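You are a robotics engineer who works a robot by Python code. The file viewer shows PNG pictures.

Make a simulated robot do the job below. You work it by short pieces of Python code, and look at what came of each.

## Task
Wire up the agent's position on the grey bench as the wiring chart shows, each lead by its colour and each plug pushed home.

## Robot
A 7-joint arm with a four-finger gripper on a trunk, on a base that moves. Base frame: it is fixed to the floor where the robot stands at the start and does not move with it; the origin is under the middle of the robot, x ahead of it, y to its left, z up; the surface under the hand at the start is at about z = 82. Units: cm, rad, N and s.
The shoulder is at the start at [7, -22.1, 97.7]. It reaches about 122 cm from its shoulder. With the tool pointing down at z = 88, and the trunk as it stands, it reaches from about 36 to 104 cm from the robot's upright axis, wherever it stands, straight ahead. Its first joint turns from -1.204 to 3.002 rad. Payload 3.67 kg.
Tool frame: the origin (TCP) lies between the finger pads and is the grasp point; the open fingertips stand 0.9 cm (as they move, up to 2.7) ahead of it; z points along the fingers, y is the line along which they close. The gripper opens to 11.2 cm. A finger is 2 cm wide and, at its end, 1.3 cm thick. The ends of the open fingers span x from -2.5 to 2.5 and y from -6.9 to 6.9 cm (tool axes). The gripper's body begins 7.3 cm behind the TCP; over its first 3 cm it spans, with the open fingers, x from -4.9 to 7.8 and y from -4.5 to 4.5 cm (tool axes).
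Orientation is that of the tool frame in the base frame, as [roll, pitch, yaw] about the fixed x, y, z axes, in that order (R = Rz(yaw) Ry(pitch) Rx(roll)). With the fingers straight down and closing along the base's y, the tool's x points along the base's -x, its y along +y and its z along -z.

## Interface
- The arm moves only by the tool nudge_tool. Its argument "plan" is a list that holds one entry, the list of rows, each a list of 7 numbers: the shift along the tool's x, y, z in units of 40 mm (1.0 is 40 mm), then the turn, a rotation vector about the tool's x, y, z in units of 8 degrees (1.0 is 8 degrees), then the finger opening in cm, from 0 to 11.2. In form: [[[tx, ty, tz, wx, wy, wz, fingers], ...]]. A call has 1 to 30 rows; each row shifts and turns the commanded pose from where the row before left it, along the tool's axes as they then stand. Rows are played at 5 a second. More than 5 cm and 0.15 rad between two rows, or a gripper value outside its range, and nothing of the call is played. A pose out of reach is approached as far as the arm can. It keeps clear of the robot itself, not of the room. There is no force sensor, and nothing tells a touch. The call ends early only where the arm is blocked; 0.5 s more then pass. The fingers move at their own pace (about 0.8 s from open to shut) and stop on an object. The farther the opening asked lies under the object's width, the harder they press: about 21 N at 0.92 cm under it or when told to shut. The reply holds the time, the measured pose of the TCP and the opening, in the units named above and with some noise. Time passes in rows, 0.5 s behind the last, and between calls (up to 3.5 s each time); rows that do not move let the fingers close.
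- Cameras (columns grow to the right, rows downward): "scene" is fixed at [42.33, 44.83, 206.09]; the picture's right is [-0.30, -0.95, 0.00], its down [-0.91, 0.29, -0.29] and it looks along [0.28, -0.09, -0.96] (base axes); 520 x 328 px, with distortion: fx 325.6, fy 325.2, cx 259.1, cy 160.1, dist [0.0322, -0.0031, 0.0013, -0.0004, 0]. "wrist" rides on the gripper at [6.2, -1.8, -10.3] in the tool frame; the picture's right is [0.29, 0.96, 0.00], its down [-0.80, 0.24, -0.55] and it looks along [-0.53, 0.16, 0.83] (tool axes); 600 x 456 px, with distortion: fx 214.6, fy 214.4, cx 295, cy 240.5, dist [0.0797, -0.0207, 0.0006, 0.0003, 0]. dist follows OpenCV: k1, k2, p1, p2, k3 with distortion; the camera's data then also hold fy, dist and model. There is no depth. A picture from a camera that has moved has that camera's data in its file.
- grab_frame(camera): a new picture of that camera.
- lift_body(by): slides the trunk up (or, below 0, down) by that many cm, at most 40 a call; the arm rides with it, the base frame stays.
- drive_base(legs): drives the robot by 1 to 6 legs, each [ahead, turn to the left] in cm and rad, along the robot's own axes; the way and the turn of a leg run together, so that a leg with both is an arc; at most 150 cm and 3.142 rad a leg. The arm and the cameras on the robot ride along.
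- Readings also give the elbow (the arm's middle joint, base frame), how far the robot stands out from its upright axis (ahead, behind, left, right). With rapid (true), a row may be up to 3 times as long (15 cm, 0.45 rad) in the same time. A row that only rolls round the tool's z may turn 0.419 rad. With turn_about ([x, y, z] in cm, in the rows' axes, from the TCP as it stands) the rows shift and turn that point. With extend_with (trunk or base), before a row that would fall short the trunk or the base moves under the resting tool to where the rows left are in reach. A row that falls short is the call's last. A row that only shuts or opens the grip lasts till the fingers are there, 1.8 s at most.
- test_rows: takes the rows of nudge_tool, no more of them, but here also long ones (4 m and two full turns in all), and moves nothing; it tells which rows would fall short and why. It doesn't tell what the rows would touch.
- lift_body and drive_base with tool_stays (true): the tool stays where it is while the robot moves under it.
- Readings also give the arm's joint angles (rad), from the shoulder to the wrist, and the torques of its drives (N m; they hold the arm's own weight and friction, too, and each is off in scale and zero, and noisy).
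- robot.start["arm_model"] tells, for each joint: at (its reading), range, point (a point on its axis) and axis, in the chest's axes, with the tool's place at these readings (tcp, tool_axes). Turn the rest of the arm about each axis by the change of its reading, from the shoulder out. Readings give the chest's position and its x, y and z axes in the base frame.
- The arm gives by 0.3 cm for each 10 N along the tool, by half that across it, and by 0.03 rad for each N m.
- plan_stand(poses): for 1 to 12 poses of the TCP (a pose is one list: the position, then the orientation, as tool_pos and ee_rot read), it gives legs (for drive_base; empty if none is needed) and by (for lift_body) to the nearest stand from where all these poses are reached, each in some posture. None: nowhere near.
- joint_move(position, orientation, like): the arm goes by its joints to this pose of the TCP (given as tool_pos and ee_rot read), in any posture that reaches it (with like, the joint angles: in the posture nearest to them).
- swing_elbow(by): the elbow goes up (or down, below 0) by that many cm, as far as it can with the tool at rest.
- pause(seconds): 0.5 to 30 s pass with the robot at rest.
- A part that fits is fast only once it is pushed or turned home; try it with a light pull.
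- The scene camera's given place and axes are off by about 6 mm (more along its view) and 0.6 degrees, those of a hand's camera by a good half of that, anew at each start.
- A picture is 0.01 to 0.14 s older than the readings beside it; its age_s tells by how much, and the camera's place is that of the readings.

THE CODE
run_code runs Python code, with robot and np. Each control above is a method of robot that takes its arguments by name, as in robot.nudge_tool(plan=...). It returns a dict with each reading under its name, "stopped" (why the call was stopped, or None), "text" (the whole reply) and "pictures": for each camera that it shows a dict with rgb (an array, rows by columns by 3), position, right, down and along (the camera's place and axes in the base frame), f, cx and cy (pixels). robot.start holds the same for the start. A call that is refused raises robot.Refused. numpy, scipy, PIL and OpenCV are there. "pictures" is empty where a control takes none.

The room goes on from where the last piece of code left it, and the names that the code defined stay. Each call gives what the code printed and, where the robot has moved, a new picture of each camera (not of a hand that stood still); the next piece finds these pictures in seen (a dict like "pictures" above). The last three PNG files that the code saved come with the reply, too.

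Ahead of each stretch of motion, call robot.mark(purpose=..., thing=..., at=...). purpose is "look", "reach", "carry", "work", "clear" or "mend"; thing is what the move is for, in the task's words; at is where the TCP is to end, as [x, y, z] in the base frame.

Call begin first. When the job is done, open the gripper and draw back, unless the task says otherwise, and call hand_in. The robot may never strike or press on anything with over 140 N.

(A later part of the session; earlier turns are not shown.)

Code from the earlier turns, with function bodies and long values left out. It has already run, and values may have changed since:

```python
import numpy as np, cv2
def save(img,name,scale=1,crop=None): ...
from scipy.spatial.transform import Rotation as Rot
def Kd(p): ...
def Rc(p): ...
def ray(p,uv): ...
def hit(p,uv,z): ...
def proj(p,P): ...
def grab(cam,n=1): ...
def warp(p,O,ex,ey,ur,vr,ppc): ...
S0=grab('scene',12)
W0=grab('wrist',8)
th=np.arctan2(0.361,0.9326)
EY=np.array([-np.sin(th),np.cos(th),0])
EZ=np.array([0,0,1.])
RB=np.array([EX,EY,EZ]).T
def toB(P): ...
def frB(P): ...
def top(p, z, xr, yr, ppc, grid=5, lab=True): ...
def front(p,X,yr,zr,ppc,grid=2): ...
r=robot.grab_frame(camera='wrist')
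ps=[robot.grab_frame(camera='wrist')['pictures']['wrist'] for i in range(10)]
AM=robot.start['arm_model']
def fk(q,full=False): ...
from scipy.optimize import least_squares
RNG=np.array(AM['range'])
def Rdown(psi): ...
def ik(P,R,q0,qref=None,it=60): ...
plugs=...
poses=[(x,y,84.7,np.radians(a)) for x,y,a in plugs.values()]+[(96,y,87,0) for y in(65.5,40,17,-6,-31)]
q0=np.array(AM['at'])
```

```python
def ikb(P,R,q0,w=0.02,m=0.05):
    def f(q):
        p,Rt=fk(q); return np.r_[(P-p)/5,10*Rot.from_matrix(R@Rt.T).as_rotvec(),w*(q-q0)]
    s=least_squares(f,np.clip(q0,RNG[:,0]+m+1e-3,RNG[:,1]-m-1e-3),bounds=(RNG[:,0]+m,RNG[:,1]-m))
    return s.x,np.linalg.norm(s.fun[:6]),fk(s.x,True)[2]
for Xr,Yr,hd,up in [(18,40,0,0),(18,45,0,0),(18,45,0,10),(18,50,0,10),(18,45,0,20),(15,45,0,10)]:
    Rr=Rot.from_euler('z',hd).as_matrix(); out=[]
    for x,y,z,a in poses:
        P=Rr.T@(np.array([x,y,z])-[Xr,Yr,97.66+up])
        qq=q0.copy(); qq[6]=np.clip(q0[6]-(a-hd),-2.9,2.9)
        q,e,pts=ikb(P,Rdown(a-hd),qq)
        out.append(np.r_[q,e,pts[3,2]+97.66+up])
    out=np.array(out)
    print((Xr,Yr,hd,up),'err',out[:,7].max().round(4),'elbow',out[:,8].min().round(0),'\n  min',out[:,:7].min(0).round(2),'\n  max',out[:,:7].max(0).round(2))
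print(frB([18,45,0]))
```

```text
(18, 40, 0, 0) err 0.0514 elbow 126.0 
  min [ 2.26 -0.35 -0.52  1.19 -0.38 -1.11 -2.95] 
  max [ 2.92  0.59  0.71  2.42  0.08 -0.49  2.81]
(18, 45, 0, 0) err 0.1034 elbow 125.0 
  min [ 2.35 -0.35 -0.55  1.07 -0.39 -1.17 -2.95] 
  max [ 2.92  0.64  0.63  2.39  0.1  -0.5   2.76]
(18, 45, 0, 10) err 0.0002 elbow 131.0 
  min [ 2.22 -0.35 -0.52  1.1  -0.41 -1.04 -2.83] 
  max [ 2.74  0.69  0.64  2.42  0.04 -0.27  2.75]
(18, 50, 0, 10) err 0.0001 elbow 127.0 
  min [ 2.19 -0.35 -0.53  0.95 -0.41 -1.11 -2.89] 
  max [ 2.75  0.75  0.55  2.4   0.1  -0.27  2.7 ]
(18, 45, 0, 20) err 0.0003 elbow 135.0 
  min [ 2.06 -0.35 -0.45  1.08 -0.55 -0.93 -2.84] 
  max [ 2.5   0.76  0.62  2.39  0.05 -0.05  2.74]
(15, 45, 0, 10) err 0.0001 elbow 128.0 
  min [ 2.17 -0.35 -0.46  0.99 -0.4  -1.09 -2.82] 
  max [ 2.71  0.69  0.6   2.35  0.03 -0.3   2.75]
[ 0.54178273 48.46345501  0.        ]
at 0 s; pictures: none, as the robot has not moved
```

```python
from scipy.spatial.transform import Slerp
from scipy.interpolate import CubicSpline, PchipInterpolator
LOG=[]
def Rrpy(e): return Rot.from_euler('xyz',e).as_matrix()
def meas(r):
    return toB(r['tool_pos']), RB.T@Rrpy(r['ee_rot'])
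def measq(r):
    P,R=fk(r['joint angles']); A=np.array(r['chest axes']).T
    return toB(np.array(r['chest position'])+A@P), RB.T@A@R
def yawof(R): return np.arctan2(-R[1,0],-R[0,0])
class St: pass
C=St(); C.P=toB([90.0,-16.67,101.9]); C.R=RB.T@Rdown(0.0); C.g=11.2
def mkrows(Ps,Rs,gs):
    rows=[];P,R=C.P,C.R
    for p,r,g in zip(Ps,Rs,gs):
        t=R.T@(p-P); w=Rot.from_matrix(R.T@r).as_rotvec()
        rows.append([float(v) for v in np.r_[t/4,np.degrees(w)/8,g]]); P,R=p,r
    return rows
def report(r):
    P,R=meas(r); Pq,Rq=measq(r)
    print('t %.1f stop %s | cmd'%(r['time'],r['stopped']),C.P.round(2),'yaw %.1f'%np.degrees(yawof(C.R)),'| meas-cmd',(P-C.P).round(2),'fk-cmd',(Pq-C.P).round(2),'rot(deg)',np.degrees(Rot.from_matrix(R@C.R.T).as_rotvec()).round(2),'g',r['gripper_width'])
    print('    q',r['joint angles'],'tau',r['joint torques'],'chest z',r['chest position'][2])
def play(Ps,Rs,gs,**kw):
    global last
    rows=mkrows(Ps,Rs,gs)
    assert len(rows)<=30,len(rows)
    r=robot.nudge_tool(plan=[rows],**kw); last=r
    C.P=np.array(Ps[-1],float); C.R=np.array(Rs[-1]); C.g=gs[-1]
    LOG.append(dict(P=C.P.copy(),R=C.R.copy(),r={k:v for k,v in r.items() if k!='pictures'}))
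    report(r)
    if r['stopped']: print(r['text'])
    return r
def path(wps,v=4.0,w=0.14,acc=1.6,vend=None,rnd=2.5):
    """wps: list of (X,Y,Z,yaw_deg[,grip]); yaw is unwrapped from C.yaw. Corners are rounded; speed ramps up and down."""
    pts=[np.r_[C.P,C.yaw,C.g]]
    for q in wps: pts.append(np.r_[q[:4],q[4] if len(q)>4 else pts[-1][4]])
    pts=np.array(pts,float); k=np.radians(1)*v/w
    L=lambda d:np.maximum(np.linalg.norm(d[...,:3],axis=-1),np.abs(d[...,3])*k)
    dense=[pts[0]]
    for i in range(1,len(pts)-1):
        a,b,c=pts[i-1:i+2]; la,lc=max(L(b-a),1e-6),max(L(c-b),1e-6); rr=rnd[i-1] if np.ndim(rnd) else rnd
        p0=b+(a-b)*min(rr/la,.5); p1=b+(c-b)*min(rr/lc,.5)
        for s in np.linspace(0,1,12): dense.append((1-s)**2*p0+2*s*(1-s)*b+s*s*p1)
    dense.append(pts[-1]); dense=np.array(dense)
    s=np.r_[0,np.cumsum(L(np.diff(dense,axis=0))+1e-9)]; T=s[-1]
    ve=acc*0.7 if vend is None else vend
    n=1
    while True:
        sp=np.minimum(v,np.minimum(acc*(np.arange(n)+1),ve+acc*np.arange(n)[::-1]))
        if sp.sum()>=T: break
        n+=1
    ss=np.cumsum(sp)*T/sp.sum()
    return np.array([np.interp(ss,s,dense[:,j]) for j in range(5)]).T
def run(Q,**kw):
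    Q=np.array(Q,float)
    for i in range(0,len(Q),30):
        q=Q[i:i+30]
        r=play(q[:,:3],[Rdown(np.radians(a)) for a in q[:,3]],list(q[:,4]),**kw); C.yaw=q[-1,3]
        if r['stopped']: break
    return r
C.yaw=np.degrees(-th)
robot.mark(purpose='reach',thing='blue lead',at=[float(v) for v in frB([78,19,102])])
r=robot.lift_body(by=10,tool_stays=True); report(r)
tg=toB([60,-26,102])
r=run(path([(*tg,C.yaw)]))
```

```text
t 2.2 stop None | cmd [ 77.91 -48.03 101.9 ] yaw -21.2 | meas-cmd [ 0.01 -0.01 -0.09] fk-cmd [-0.14 -0.08 -0.12] rot(deg) [ 0.09 -0.03  0.03] g 11.21
    q [2.372, -0.012, 0.094, 1.276, -0.063, -1.1, 0.105] tau [45.66, 3.22, -2.6, -18.16, 0.06, -0.84, 0.16] chest z 107.7
t 4.6 stop None | cmd [ 46.57 -45.91 102.  ] yaw -21.2 | meas-cmd [-0.09 -0.29 -0.31] fk-cmd [-0.16 -0.2  -0.21] rot(deg) [ 0.15 -0.18  0.03] g 11.21
    q [2.868, 0.098, -0.024, 2.117, -0.127, -0.749, 0.044] tau [24.44, -2.04, -0.99, -14.48, -0.02, -0.77, 0.14] chest z 107.7
at 5 s; pictures: scene, wrist
```

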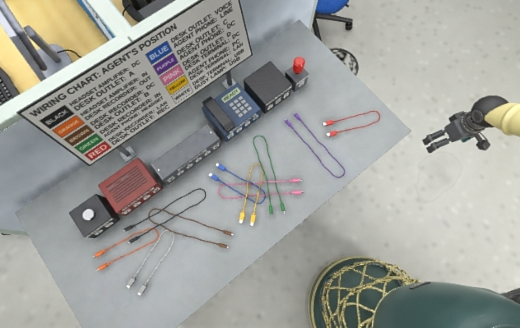

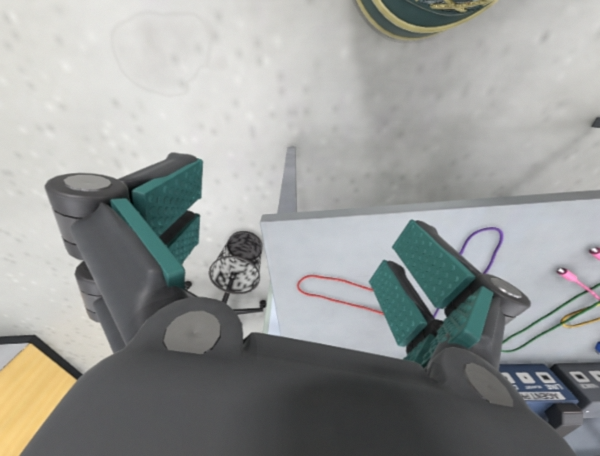

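```python
PIC={}
def snap(name,n=8):
    p=grab('wrist',n); p['P']=C.P.copy(); p['R']=C.R.copy(); p['g']=C.g; p['r']={k:v for k,v in last.items() if k!='pictures'}; PIC[name]=p; return p
snap('a0')
r=robot.drive_base(legs=[[0,1.56],[48.5,0],[0,-1.19]]); last=r
print(r['text'])
P,R=meas(r); Pq,Rq=measq(r); print(P,Pq,np.degrees(yawof(R)),np.degrees(yawof(Rq)),toB(r['chest position']))
```

```text
time: 14.3
tool_pos: [66.45, 46.46, 101.76]
ee_rot: [-3.141, 0.0, -2.783]
gripper_width: 11.21
joint angles: [2.866, 0.098, -0.024, 2.117, -0.127, -0.75, 0.044]
joint torques: [24.7, -4.27, -2.82, -16.54, 0.0, -0.9, 0.25]
elbow: [33.86, 32.79, 156.62]
trunk travel left (down, up): [-52.5, 31.5]
robot x, y, heading: [1.64, 49.75, 0.359]
stands out: [65.7, 28.0, 30.0, 34.0]
chest position: [1.32, 49.68, 107.72]
chest axes: [[0.9361, 0.3518, -0.0003], [-0.3518, 0.9361, 0.0001], [0.0003, 0.0, 1.0]]
[ 78.74081978  19.33952947 101.76      ] [ 78.81717916  19.10515093 101.71617308] -0.615069488750547 -0.5946550174762236 [ 19.16490103  45.85358621 107.72      ]
at 14 s; pictures: scene, wrist
```

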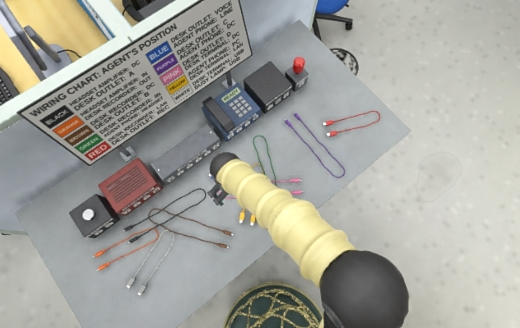

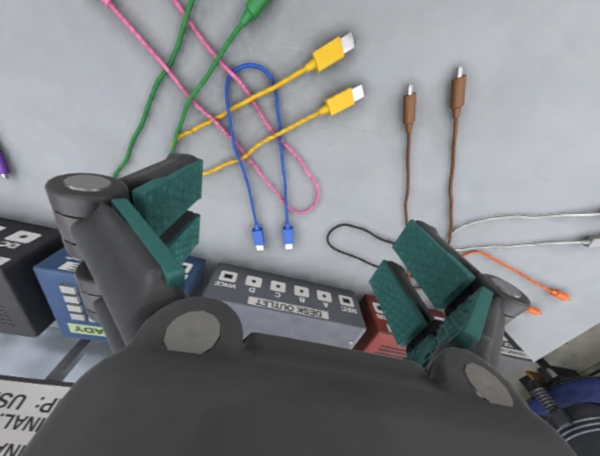

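```python
C.P=(P+Pq)/2; C.yaw=-0.6; C.R=Rdown(np.radians(C.yaw))
p=snap('a1',16)
save(top(p,82.4,(58,102),(-8,42),30),'t0.png')
save(front(p,99.3,(6,42),(80,94),42),'f0.png')
save(p['rgb'],'w0.png',5,(150,0,380,240))
```

```text
at 14 s; pictures: t0.png, f0.png, w0.png
```

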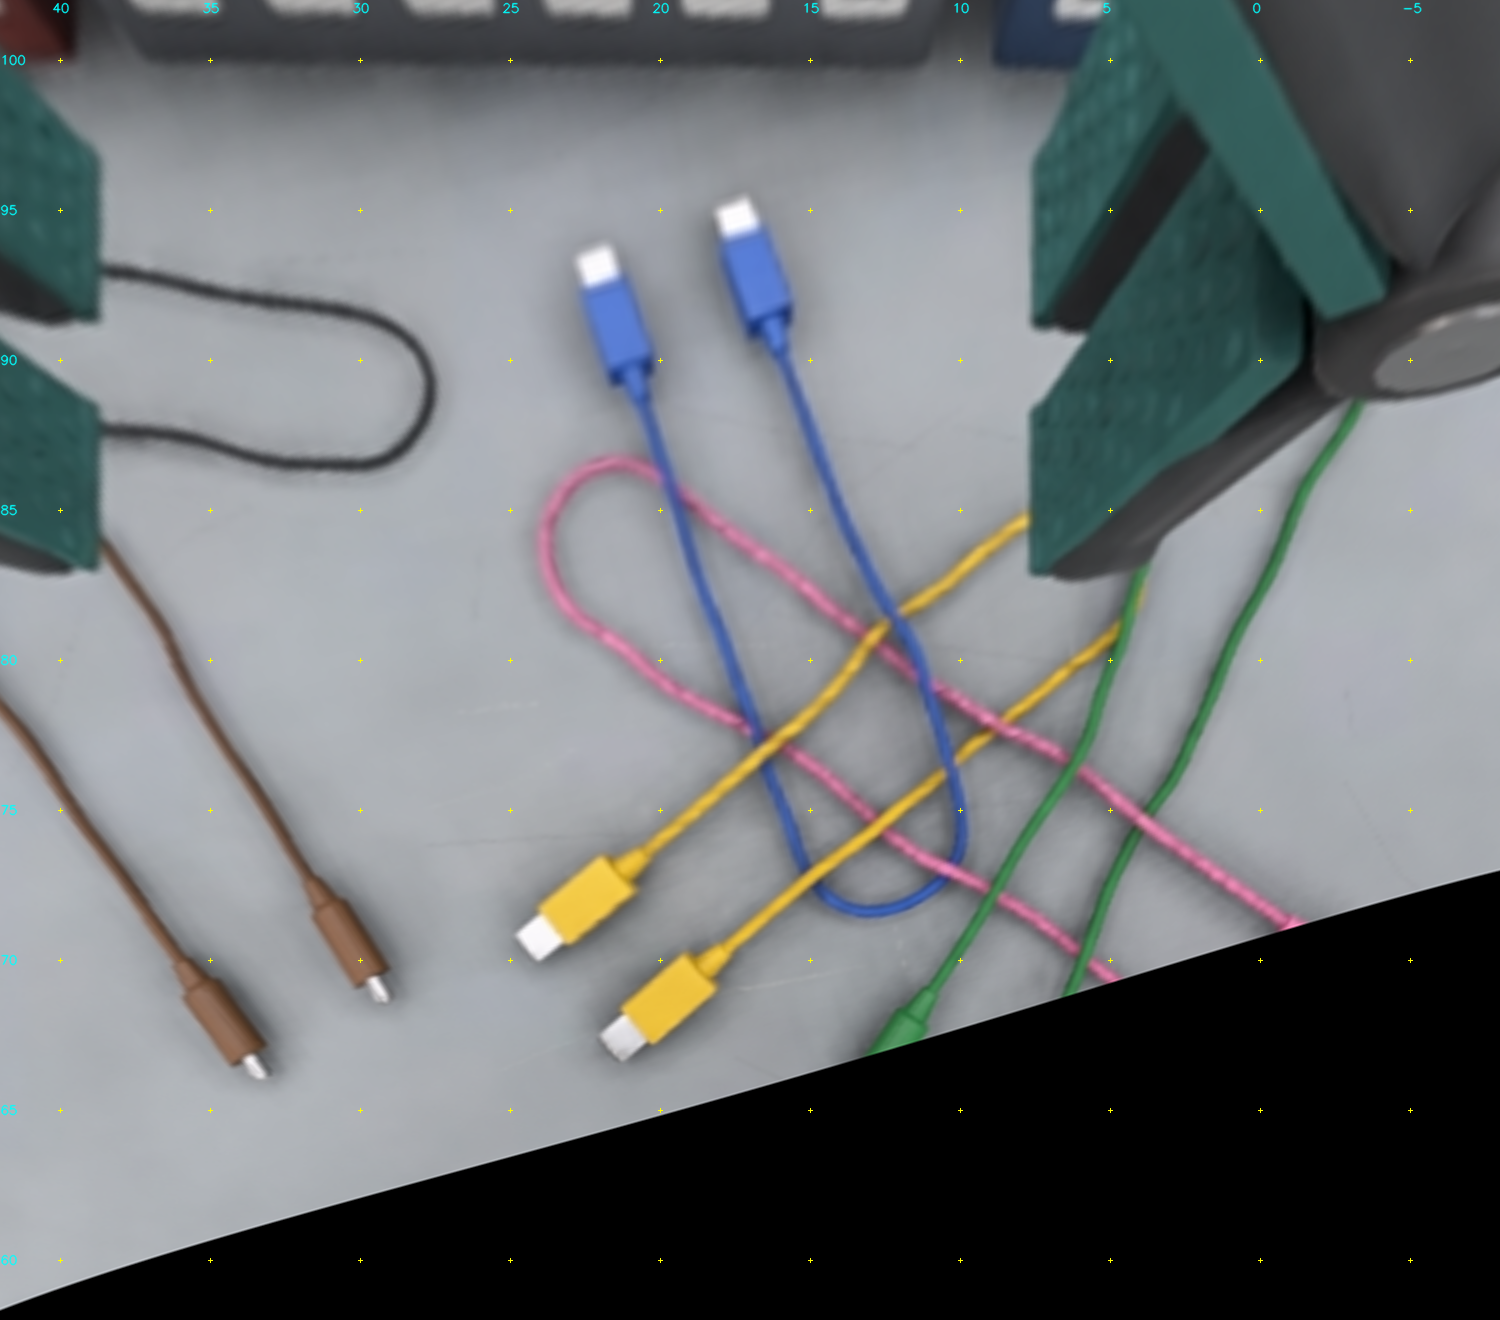

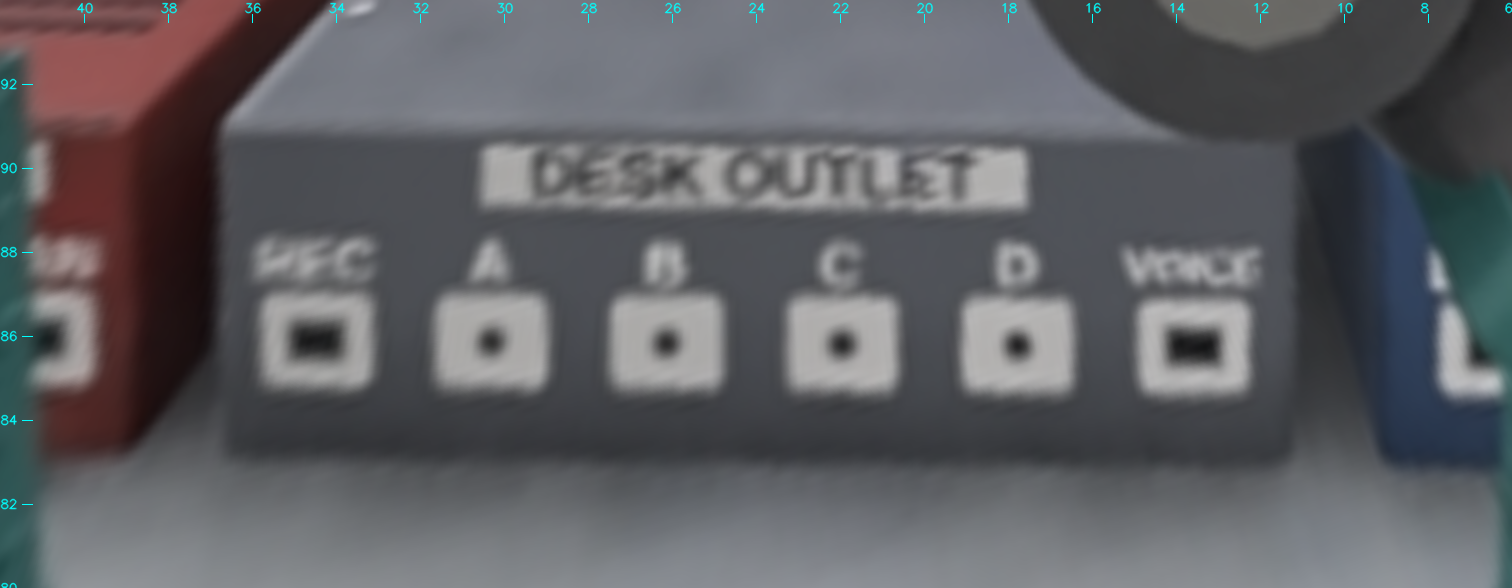

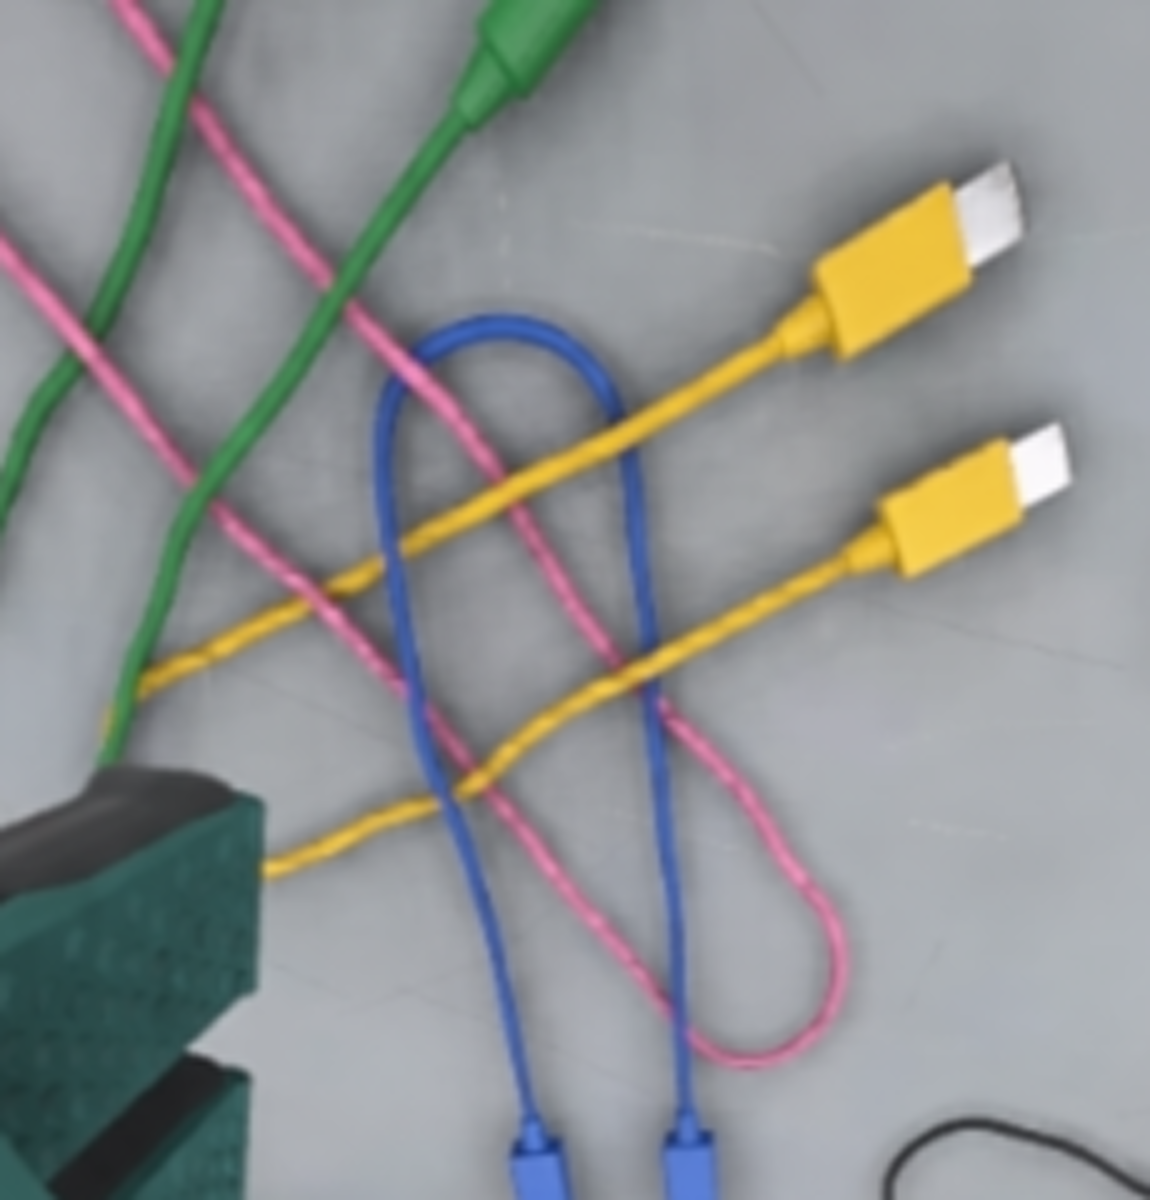

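```python
robot.mark(purpose='reach',thing='blue lead, first plug',at=[float(v) for v in frB([90.5,16.2,84.9])])
Q=path([(89.5,15.9,89.5,18,3.4)]); Q[:,4]=3.4
r=run(Q)
p=snap('b0',12)
save(p['rgb'],'w0.png',2.5)
save(top(p,82.8,(84,102),(4,28),50,grid=2),'t0.png')
```

```text
t 16.0 stop None | cmd [89.5 15.9 89.5] yaw 18.0 | meas-cmd [-0.16 -0.12 -0.02] fk-cmd [-0.22 -0.1   0.01] rot(deg) [ 0.09  0.03 -0.17] g 3.38
    q [2.543, 0.197, 0.009, 1.906, -0.279, -0.649, -0.201] tau [35.19, -3.66, -0.38, -13.32, 0.17, -0.69, 0.03] chest z 107.72
at 16 s; pictures: scene, wrist, w0.png, t0.png
```

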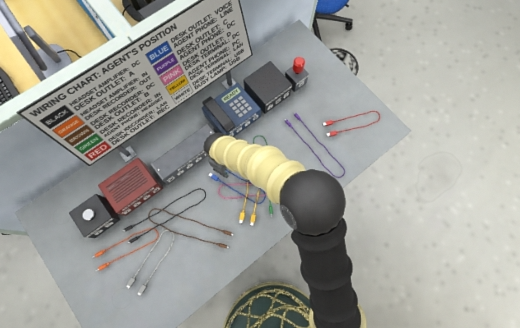

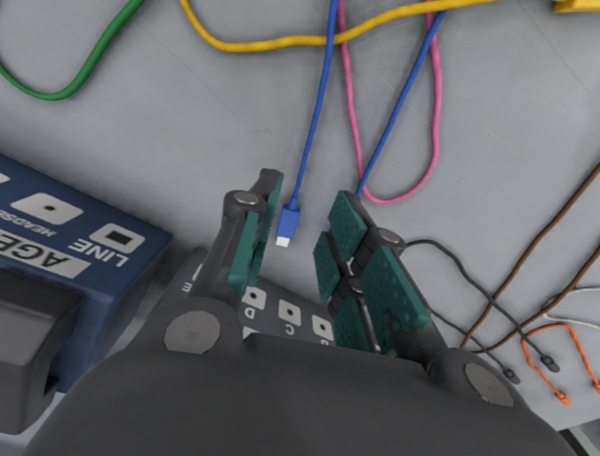

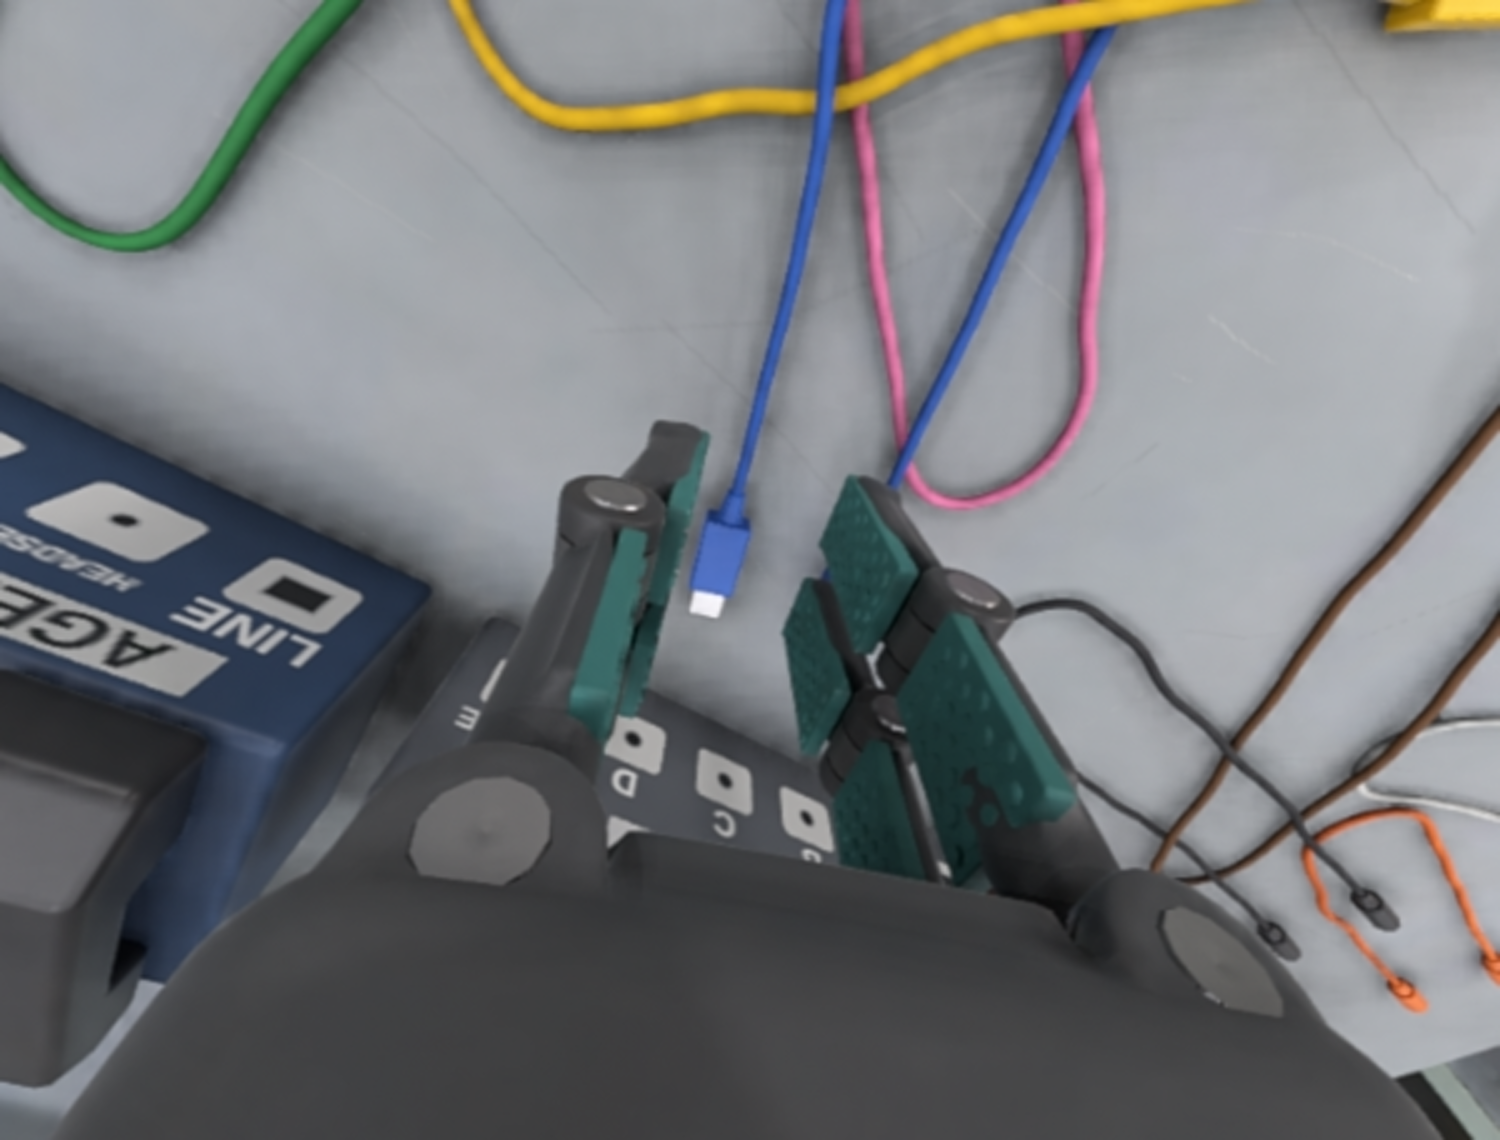

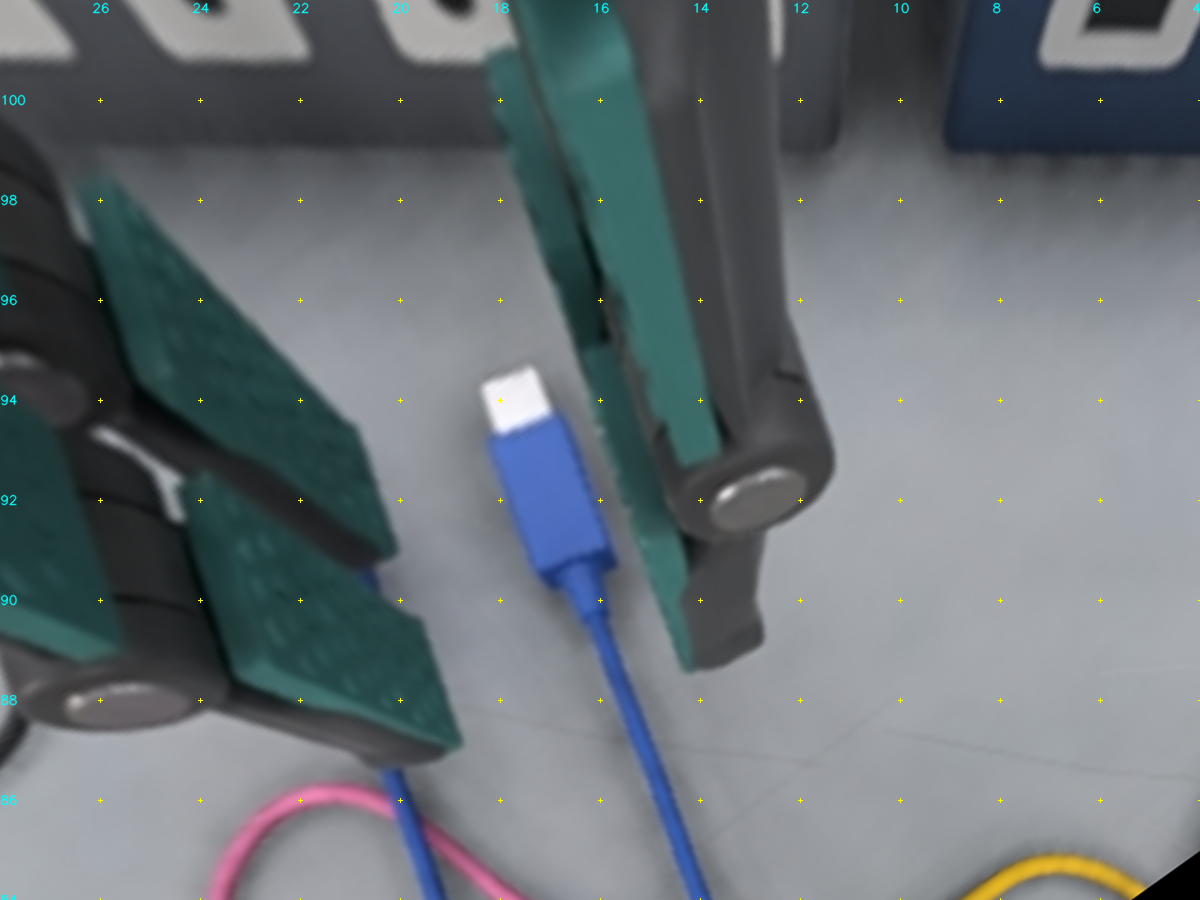

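```python
save(front(p,98.9,(-5,10),(81,94),80,grid=1),'f0.png')
save(front(p,98.9,(14,30),(81,90),80,grid=1),'f1.png')
save(p['rgb'],'w0.png',7,(0,140,200,340))
# nominal hand-eye from the start
def cam_in_tool(p,P,R): return R.T@(toB(p['position'])-P), (R.T@RB.T@Rc(p).T)
for k,q in PIC.items():
    P,R=meas(q['r']); t,Rr=cam_in_tool(q,P,R); print(k,t.round(3),Rr.T.round(4).tolist())
P,R=meas(robot.start); t,Rr=cam_in_tool(W0,P,R); print(t.round(3),Rr.T.round(4).tolist())
```

```text
a0 [  6.071  -1.869 -10.319] [[0.2879, 0.9577, 0.0011], [-0.7973, 0.2402, -0.5538], [-0.5306, 0.1586, 0.8326]]
a1 [  6.059  -2.124 -10.339] [[0.288, 0.9576, -0.0023], [-0.7964, 0.2382, -0.5559], [-0.5318, 0.162, 0.8313]]
b0 [  6.239  -1.778 -10.243] [[0.2895, 0.9572, -0.0015], [-0.796, 0.2398, -0.5557], [-0.5316, 0.162, 0.8314]]
[  6.081  -1.86  -10.133] [[0.2875, 0.9578, -0.0001], [-0.7971, 0.2392, -0.5544], [-0.531, 0.1595, 0.8323]]
at 16 s; pictures: f0.png, f1.png, w0.png
```

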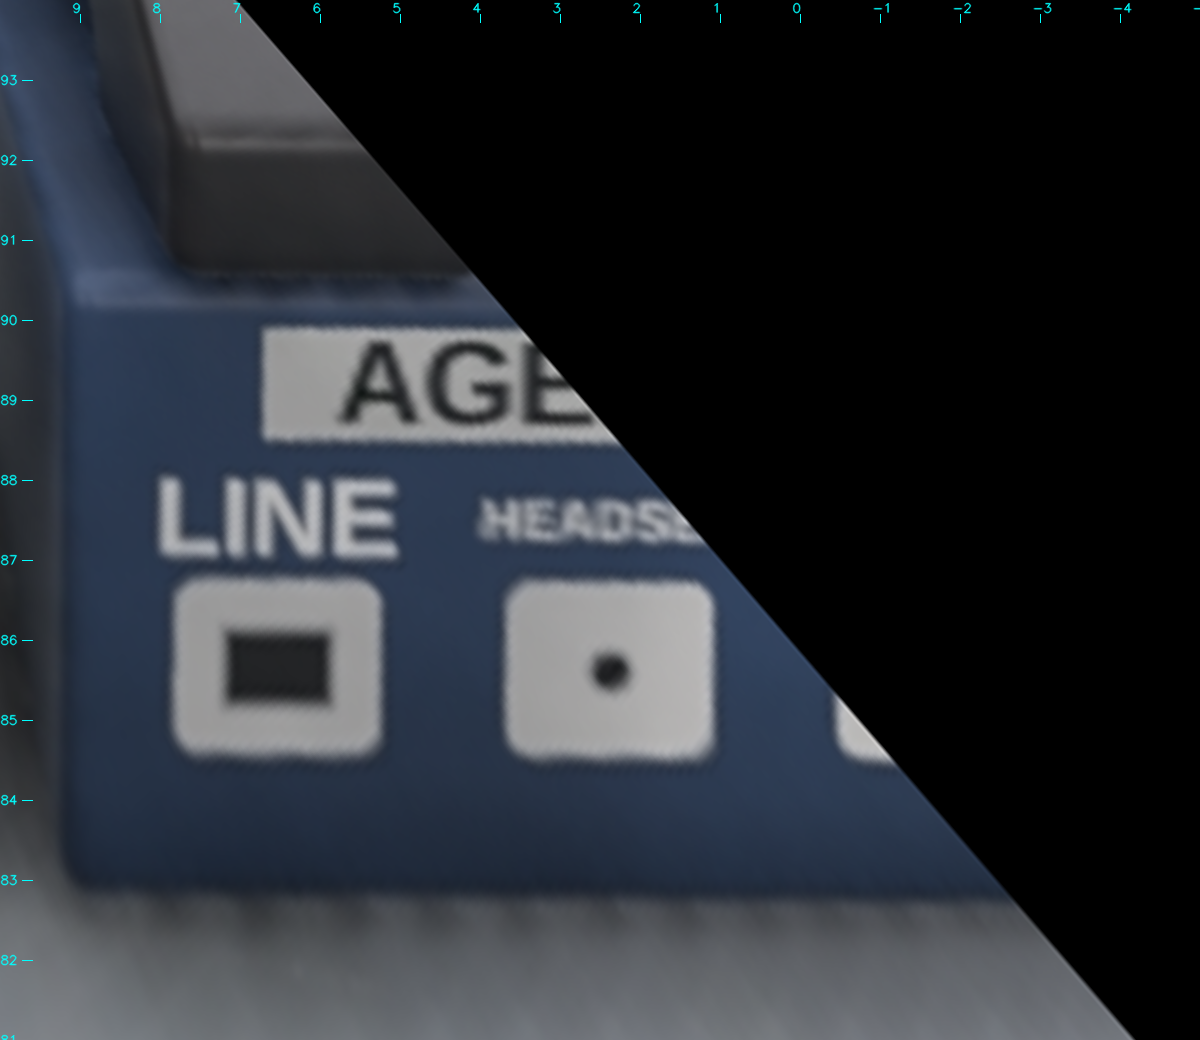

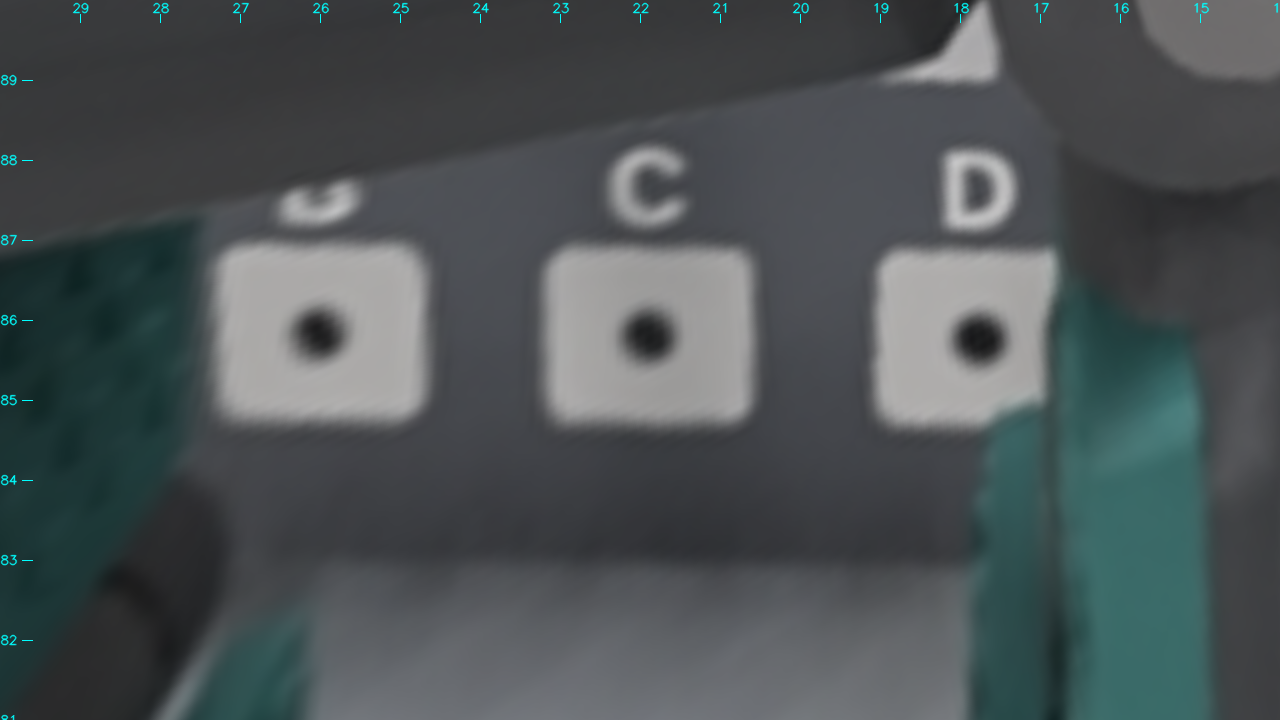

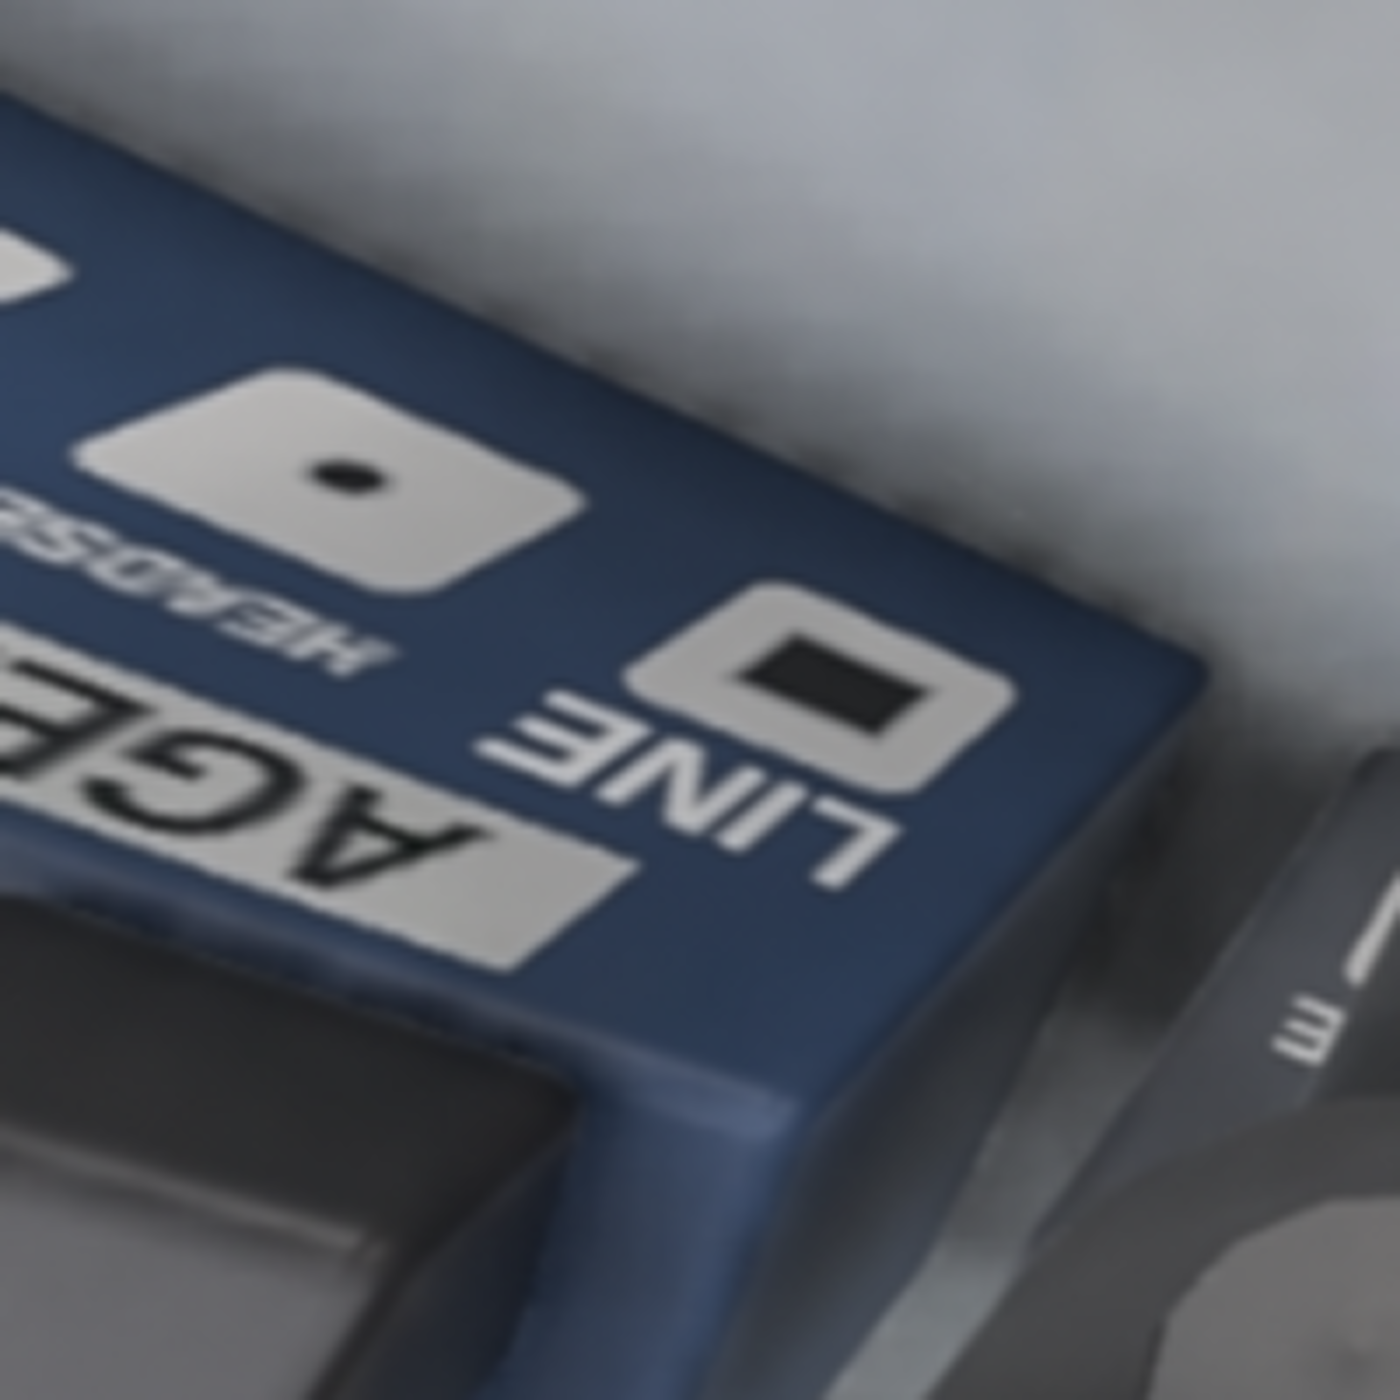

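```python
from scipy.ndimage import map_coordinates, gaussian_filter
T0=np.array([6.16,-1.85,-10.27]); RC0=np.array([[0.2880,0.9576,0],[-0.7968,0.2396,-0.5547],[-0.5312,0.1598,0.8320]]).T
u_,_,v_=np.linalg.svd(RC0); RC0=u_@v_
KW=dict(f=214.6,fy=214.4,cx=295.,cy=240.5,dist=W0['dist'])
DEV={'amp':(65.7,['amp1','amp2']),'rec':(53.8,['rec1','rec2','rec3','rec4']),'out':(34.45,['REC','A','B','C','D','VOICE']),'pho':(6.5,['LINE','HEADSET','phoDC','PC']),'ter':(-13.6,['terDC','ter2','ter3']),'lam':(-30.3,['lamp'])}
SOCK={s:(d,i) for d,(y,l) in DEV.items() for i,s in enumerate(l)}
G=dict(dt=np.zeros(3),dr=np.zeros(3),X0=99.2,phi=0.0,zs=85.5,sp=4.2,w=2.6,h=2.2,bloom=0.0,Y={d:v[0] for d,v in DEV.items()},dX={d:0. for d in DEV})
def prior(p):
    r=p['r']; P1,R1=meas(r); P2,R2=measq(r)
    R3=RB.T@Rc(p).T@RC0.T; u,_,v=np.linalg.svd(R3); R3=u@v
    R=Rot.from_matrix([R1,R2,R3]).mean([1,1,1]).as_matrix()
    P3=toB(p['position'])-R@T0
    return (P1+P3+0.7*P2)/2.7,R
def setview(p):
    p['P0'],p['R0']=prior(p); p['d']=np.zeros(6)
def tpose(p,d=None):
    d=p['d'] if d is None else d
    return p['P0']+d[:3],Rot.from_rotvec(d[3:]).as_matrix()@p['R0']
def camof(P,R,g=None,rgb=None):
    g=g or G
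    Rcam=RB@R@Rot.from_rotvec(g['dr']).as_matrix()@RC0
    return dict(KW,position=frB(P+R@(T0+g['dt'])),right=Rcam[:,0],down=Rcam[:,1],along=Rcam[:,2],rgb=rgb)
def cam(p): return camof(*tpose(p),rgb=p['rgb'])
def sock(s,g=None):
    g=g or G; d,i=SOCK[s]; y=g['Y'][d]-i*g['sp']
    return np.array([g['X0']+g['dX'][d]-np.sin(g['phi'])*(y-17),17+np.cos(g['phi'])*(y-17),g['zs']])
def rowax(g=None):
    g=g or G; return np.array([np.cos(g['phi']),np.sin(g['phi']),0]),np.array([-np.sin(g['phi']),np.cos(g['phi']),0])
def pB(c,P): return proj(c,frB(P))
def samp(im,uv): return map_coordinates(im,[uv[...,1],uv[...,0]],order=3,mode='constant',cval=np.nan,prefilter=True)
def findplate(p,s,search=0.7):
    c=cam(p); S=sock(s); ex,ey=rowax(); rgb=p['rgb'].astype(np.float32)
    uv=pB(c,S)
    if not(3<uv[0]<597 and 3<uv[1]<453): return None
    ppc=20; ext=2.0+search
    us=np.arange(-ext,ext+1e-6,1/ppc); U,V=np.meshgrid(us,us)
    uvs=pB(c,S+U[...,None]*ey+V[...,None]*EZ).astype(np.float32)
    im=cv2.remap(rgb.min(2),uvs[...,0],uvs[...,1],cv2.INTER_CUBIC,borderValue=70)
    ut=np.arange(-1.8,1.8+1e-6,1/ppc); Ut,Vt=np.meshgrid(ut,ut)
    t=((abs(Ut)<1.3)&(abs(Vt)<1.1)).astype(np.float32); wgt=((Vt<1.3)&~((abs(Ut)<0.75)&(abs(Vt)<0.55))).astype(np.float32)
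    k=(t-(t*wgt).sum()/wgt.sum())*wgt; k/=np.abs(k).sum()/2
    m=cv2.matchTemplate(im,k,cv2.TM_CCORR); j,i=np.unravel_index(m.argmax(),m.shape)
    if m.max()<45: return None
    return np.array([us[i]+1.8,us[j]+1.8]),m.max()
def edges(p,s,off):
    c=cam(p); ex,ey=rowax(); S=sock(s)+off[0]*ey+off[1]*EZ; rgb=p['rgb'].astype(np.float32); gray=rgb.mean(2); out=[]
    for side,(n,t,hn,ht) in enumerate([(ey,EZ,1.3,0.7),(-ey,EZ,1.3,0.7),(EZ,ey,1.1,0.9),(-EZ,ey,1.1,0.9)]):
        for a in np.linspace(-ht,ht,5):
            ds=np.linspace(-0.4,0.4 if side!=2 else 0.27,33)
            pts=S+t*a+n*(hn+ds[:,None]); uv=pB(c,pts).astype(np.float32)
            if uv.min()<2 or uv[:,0].max()>597 or uv[:,1].max()>453: continue
            col=cv2.remap(rgb,uv[None,:,0],uv[None,:,1],cv2.INTER_CUBIC)[0]; g=col.mean(1)
            hi=g[:10].max(); lo=g[-12:].min(); ci=col[g[:10].argmax()]; co=col[len(g)-12+g[-12:].argmin()]
            if hi-lo<50 or hi<115 or np.ptp(ci)>22: continue
            if co[1]>co[0]+12 and co[1]>co[2]-4: continue
            mid=(hi+lo)/2; ix=np.where((g[:-1]>=mid)&(g[1:]<mid))[0]
            if len(ix)!=1: continue
            i=ix[0]; f=(g[i]-mid)/(g[i]-g[i+1]); e=uv[i]*(1-f)+uv[i+1]*f
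            out.append((s,side,e[0],e[1]))
    return out
def detect(p,only=None,search=0.7,verbose=True):
    E=[];info=[]
    for s in (only or SOCK):
        f=findplate(p,s,search)
        if f is None: continue
        e=edges(p,s,f[0])
        if len(e)>=8: E+=e; info.append('%s(%.2f,%.2f;%d)'%(s,*f[0],len(e)))
    p['E']=E
    if E:
        K,d=Kd(KW); uv=np.array([e[2:] for e in E],float).reshape(-1,1,2)
        p['En']=np.c_[cv2.undistortPointsIter(uv,K,d,None,None,(3,50,1e-9)).reshape(-1,2),np.ones(len(E))]
        p['Es']=np.array([list(SOCK).index(e[0]) for e in E]); p['Ed']=np.array([e[1] for e in E])
    if verbose: print(' '.join(info))
def eres(p,d,g,SS=None):
    if not p['E']: return np.zeros(0)
    P,R=tpose(p,d); o=P+R@(T0+g['dt']); Rw=R@Rot.from_rotvec(g['dr']).as_matrix()@RC0
    ex,ey=rowax(g); SS=np.array([sock(s,g) for s in SOCK]) if SS is None else SS
    N=np.array([ey,-ey,EZ,-EZ])[p['Ed']]; Tn=np.array([EZ,EZ,ey,ey])[p['Ed']]; H=np.array([g['w'],g['w'],g['h'],g['h']])[p['Ed']]/2
    A=SS[p['Es']]+N*H[:,None]-o
    l=np.cross(A,Tn); l*=np.sign((l*N).sum(1))[:,None]; l=l@Rw
    return (l*p['En']).sum(1)/np.linalg.norm(l[:,:2],axis=1)*214.5-g['bloom']
W0['r']={k:v for k,v in robot.start.items() if k!='pictures'}; PIC['w0']=W0
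for k,p in PIC.items():
    setview(p); print(k,end=': '); detect(p,search=1.0)
```

```text
a0: VOICE(0.50,0.35;20) LINE(0.25,0.35;20) HEADSET(0.25,0.35;20) phoDC(0.40,0.30;10)
a1: rec4(-0.20,0.40;11) REC(0.10,0.35;20) A(0.15,0.35;20) B(0.15,0.30;20) C(0.20,0.30;20) D(0.25,0.25;20) VOICE(0.25,0.25;20) LINE(0.10,0.15;8) terDC(-0.00,0.05;20)
b0: B(0.15,0.15;15) C(0.15,0.10;20) D(0.35,0.10;14) LINE(-0.10,-0.00;20) HEADSET(-0.10,-0.05;20)
w0: PC(0.30,-0.10;20) terDC(0.25,-0.10;20)
at 16 s; pictures: none, as the robot has not moved
```

```python
def zoom(img,box,s,step=10,marks=None):
    x0,y0,x1,y1=box
    M=np.array([[1/s,0,x0],[0,1/s,y0]],np.float32)
    o=cv2.warpAffine(img,M,(int((x1-x0)*s),int((y1-y0)*s)),flags=cv2.INTER_CUBIC|cv2.WARP_INVERSE_MAP)
    if step:
        for x in range(int(np.ceil(x0/step))*step,x1,step):
            cv2.putText(o,str(x),(int((x-x0)*s)-12,12),0,0.4,(255,255,0),1,cv2.LINE_AA)
            for y in range(int(np.ceil(y0/step))*step,y1,step): cv2.circle(o,(int((x-x0)*s),int((y-y0)*s)),1,(255,255,0),-1)
        for y in range(int(np.ceil(y0/step))*step,y1,step): cv2.putText(o,str(y),(0,int((y-y0)*s)+4),0,0.4,(255,255,0),1,cv2.LINE_AA)
    if marks is not None:
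        for m in np.reshape(marks,(-1,2)): cv2.drawMarker(o,(int(round((m[0]-x0)*s)),int(round((m[1]-y0)*s))),(255,0,0),cv2.MARKER_CROSS,9,1)
    return o
def ptool(pts,g=None):
    return proj(camof(np.zeros(3),np.eye(3),g),frB(pts))
pts=[[x,y,0.9] for x in(2.5,.5,-.5,-2.5) for y in(-5.6,5.6)]
a=PIC['a1']['rgb']; b=PIC['a0']['rgb']
save(np.hstack([zoom(b,(140,140,220,300),8,marks=ptool(pts)),zoom(b,(360,200,490,360),8,marks=ptool(pts))]),'z0.png')
pts=[[x,y,2.6] for x in(2.5,.5,-.5,-2.5) for y in(-1.7,1.7)]
save(zoom(PIC['b0']['rgb'],(220,160,400,320),8,marks=ptool(pts)),'z1.png')
```

```text
at 16 s; pictures: z0.png, z1.png
```

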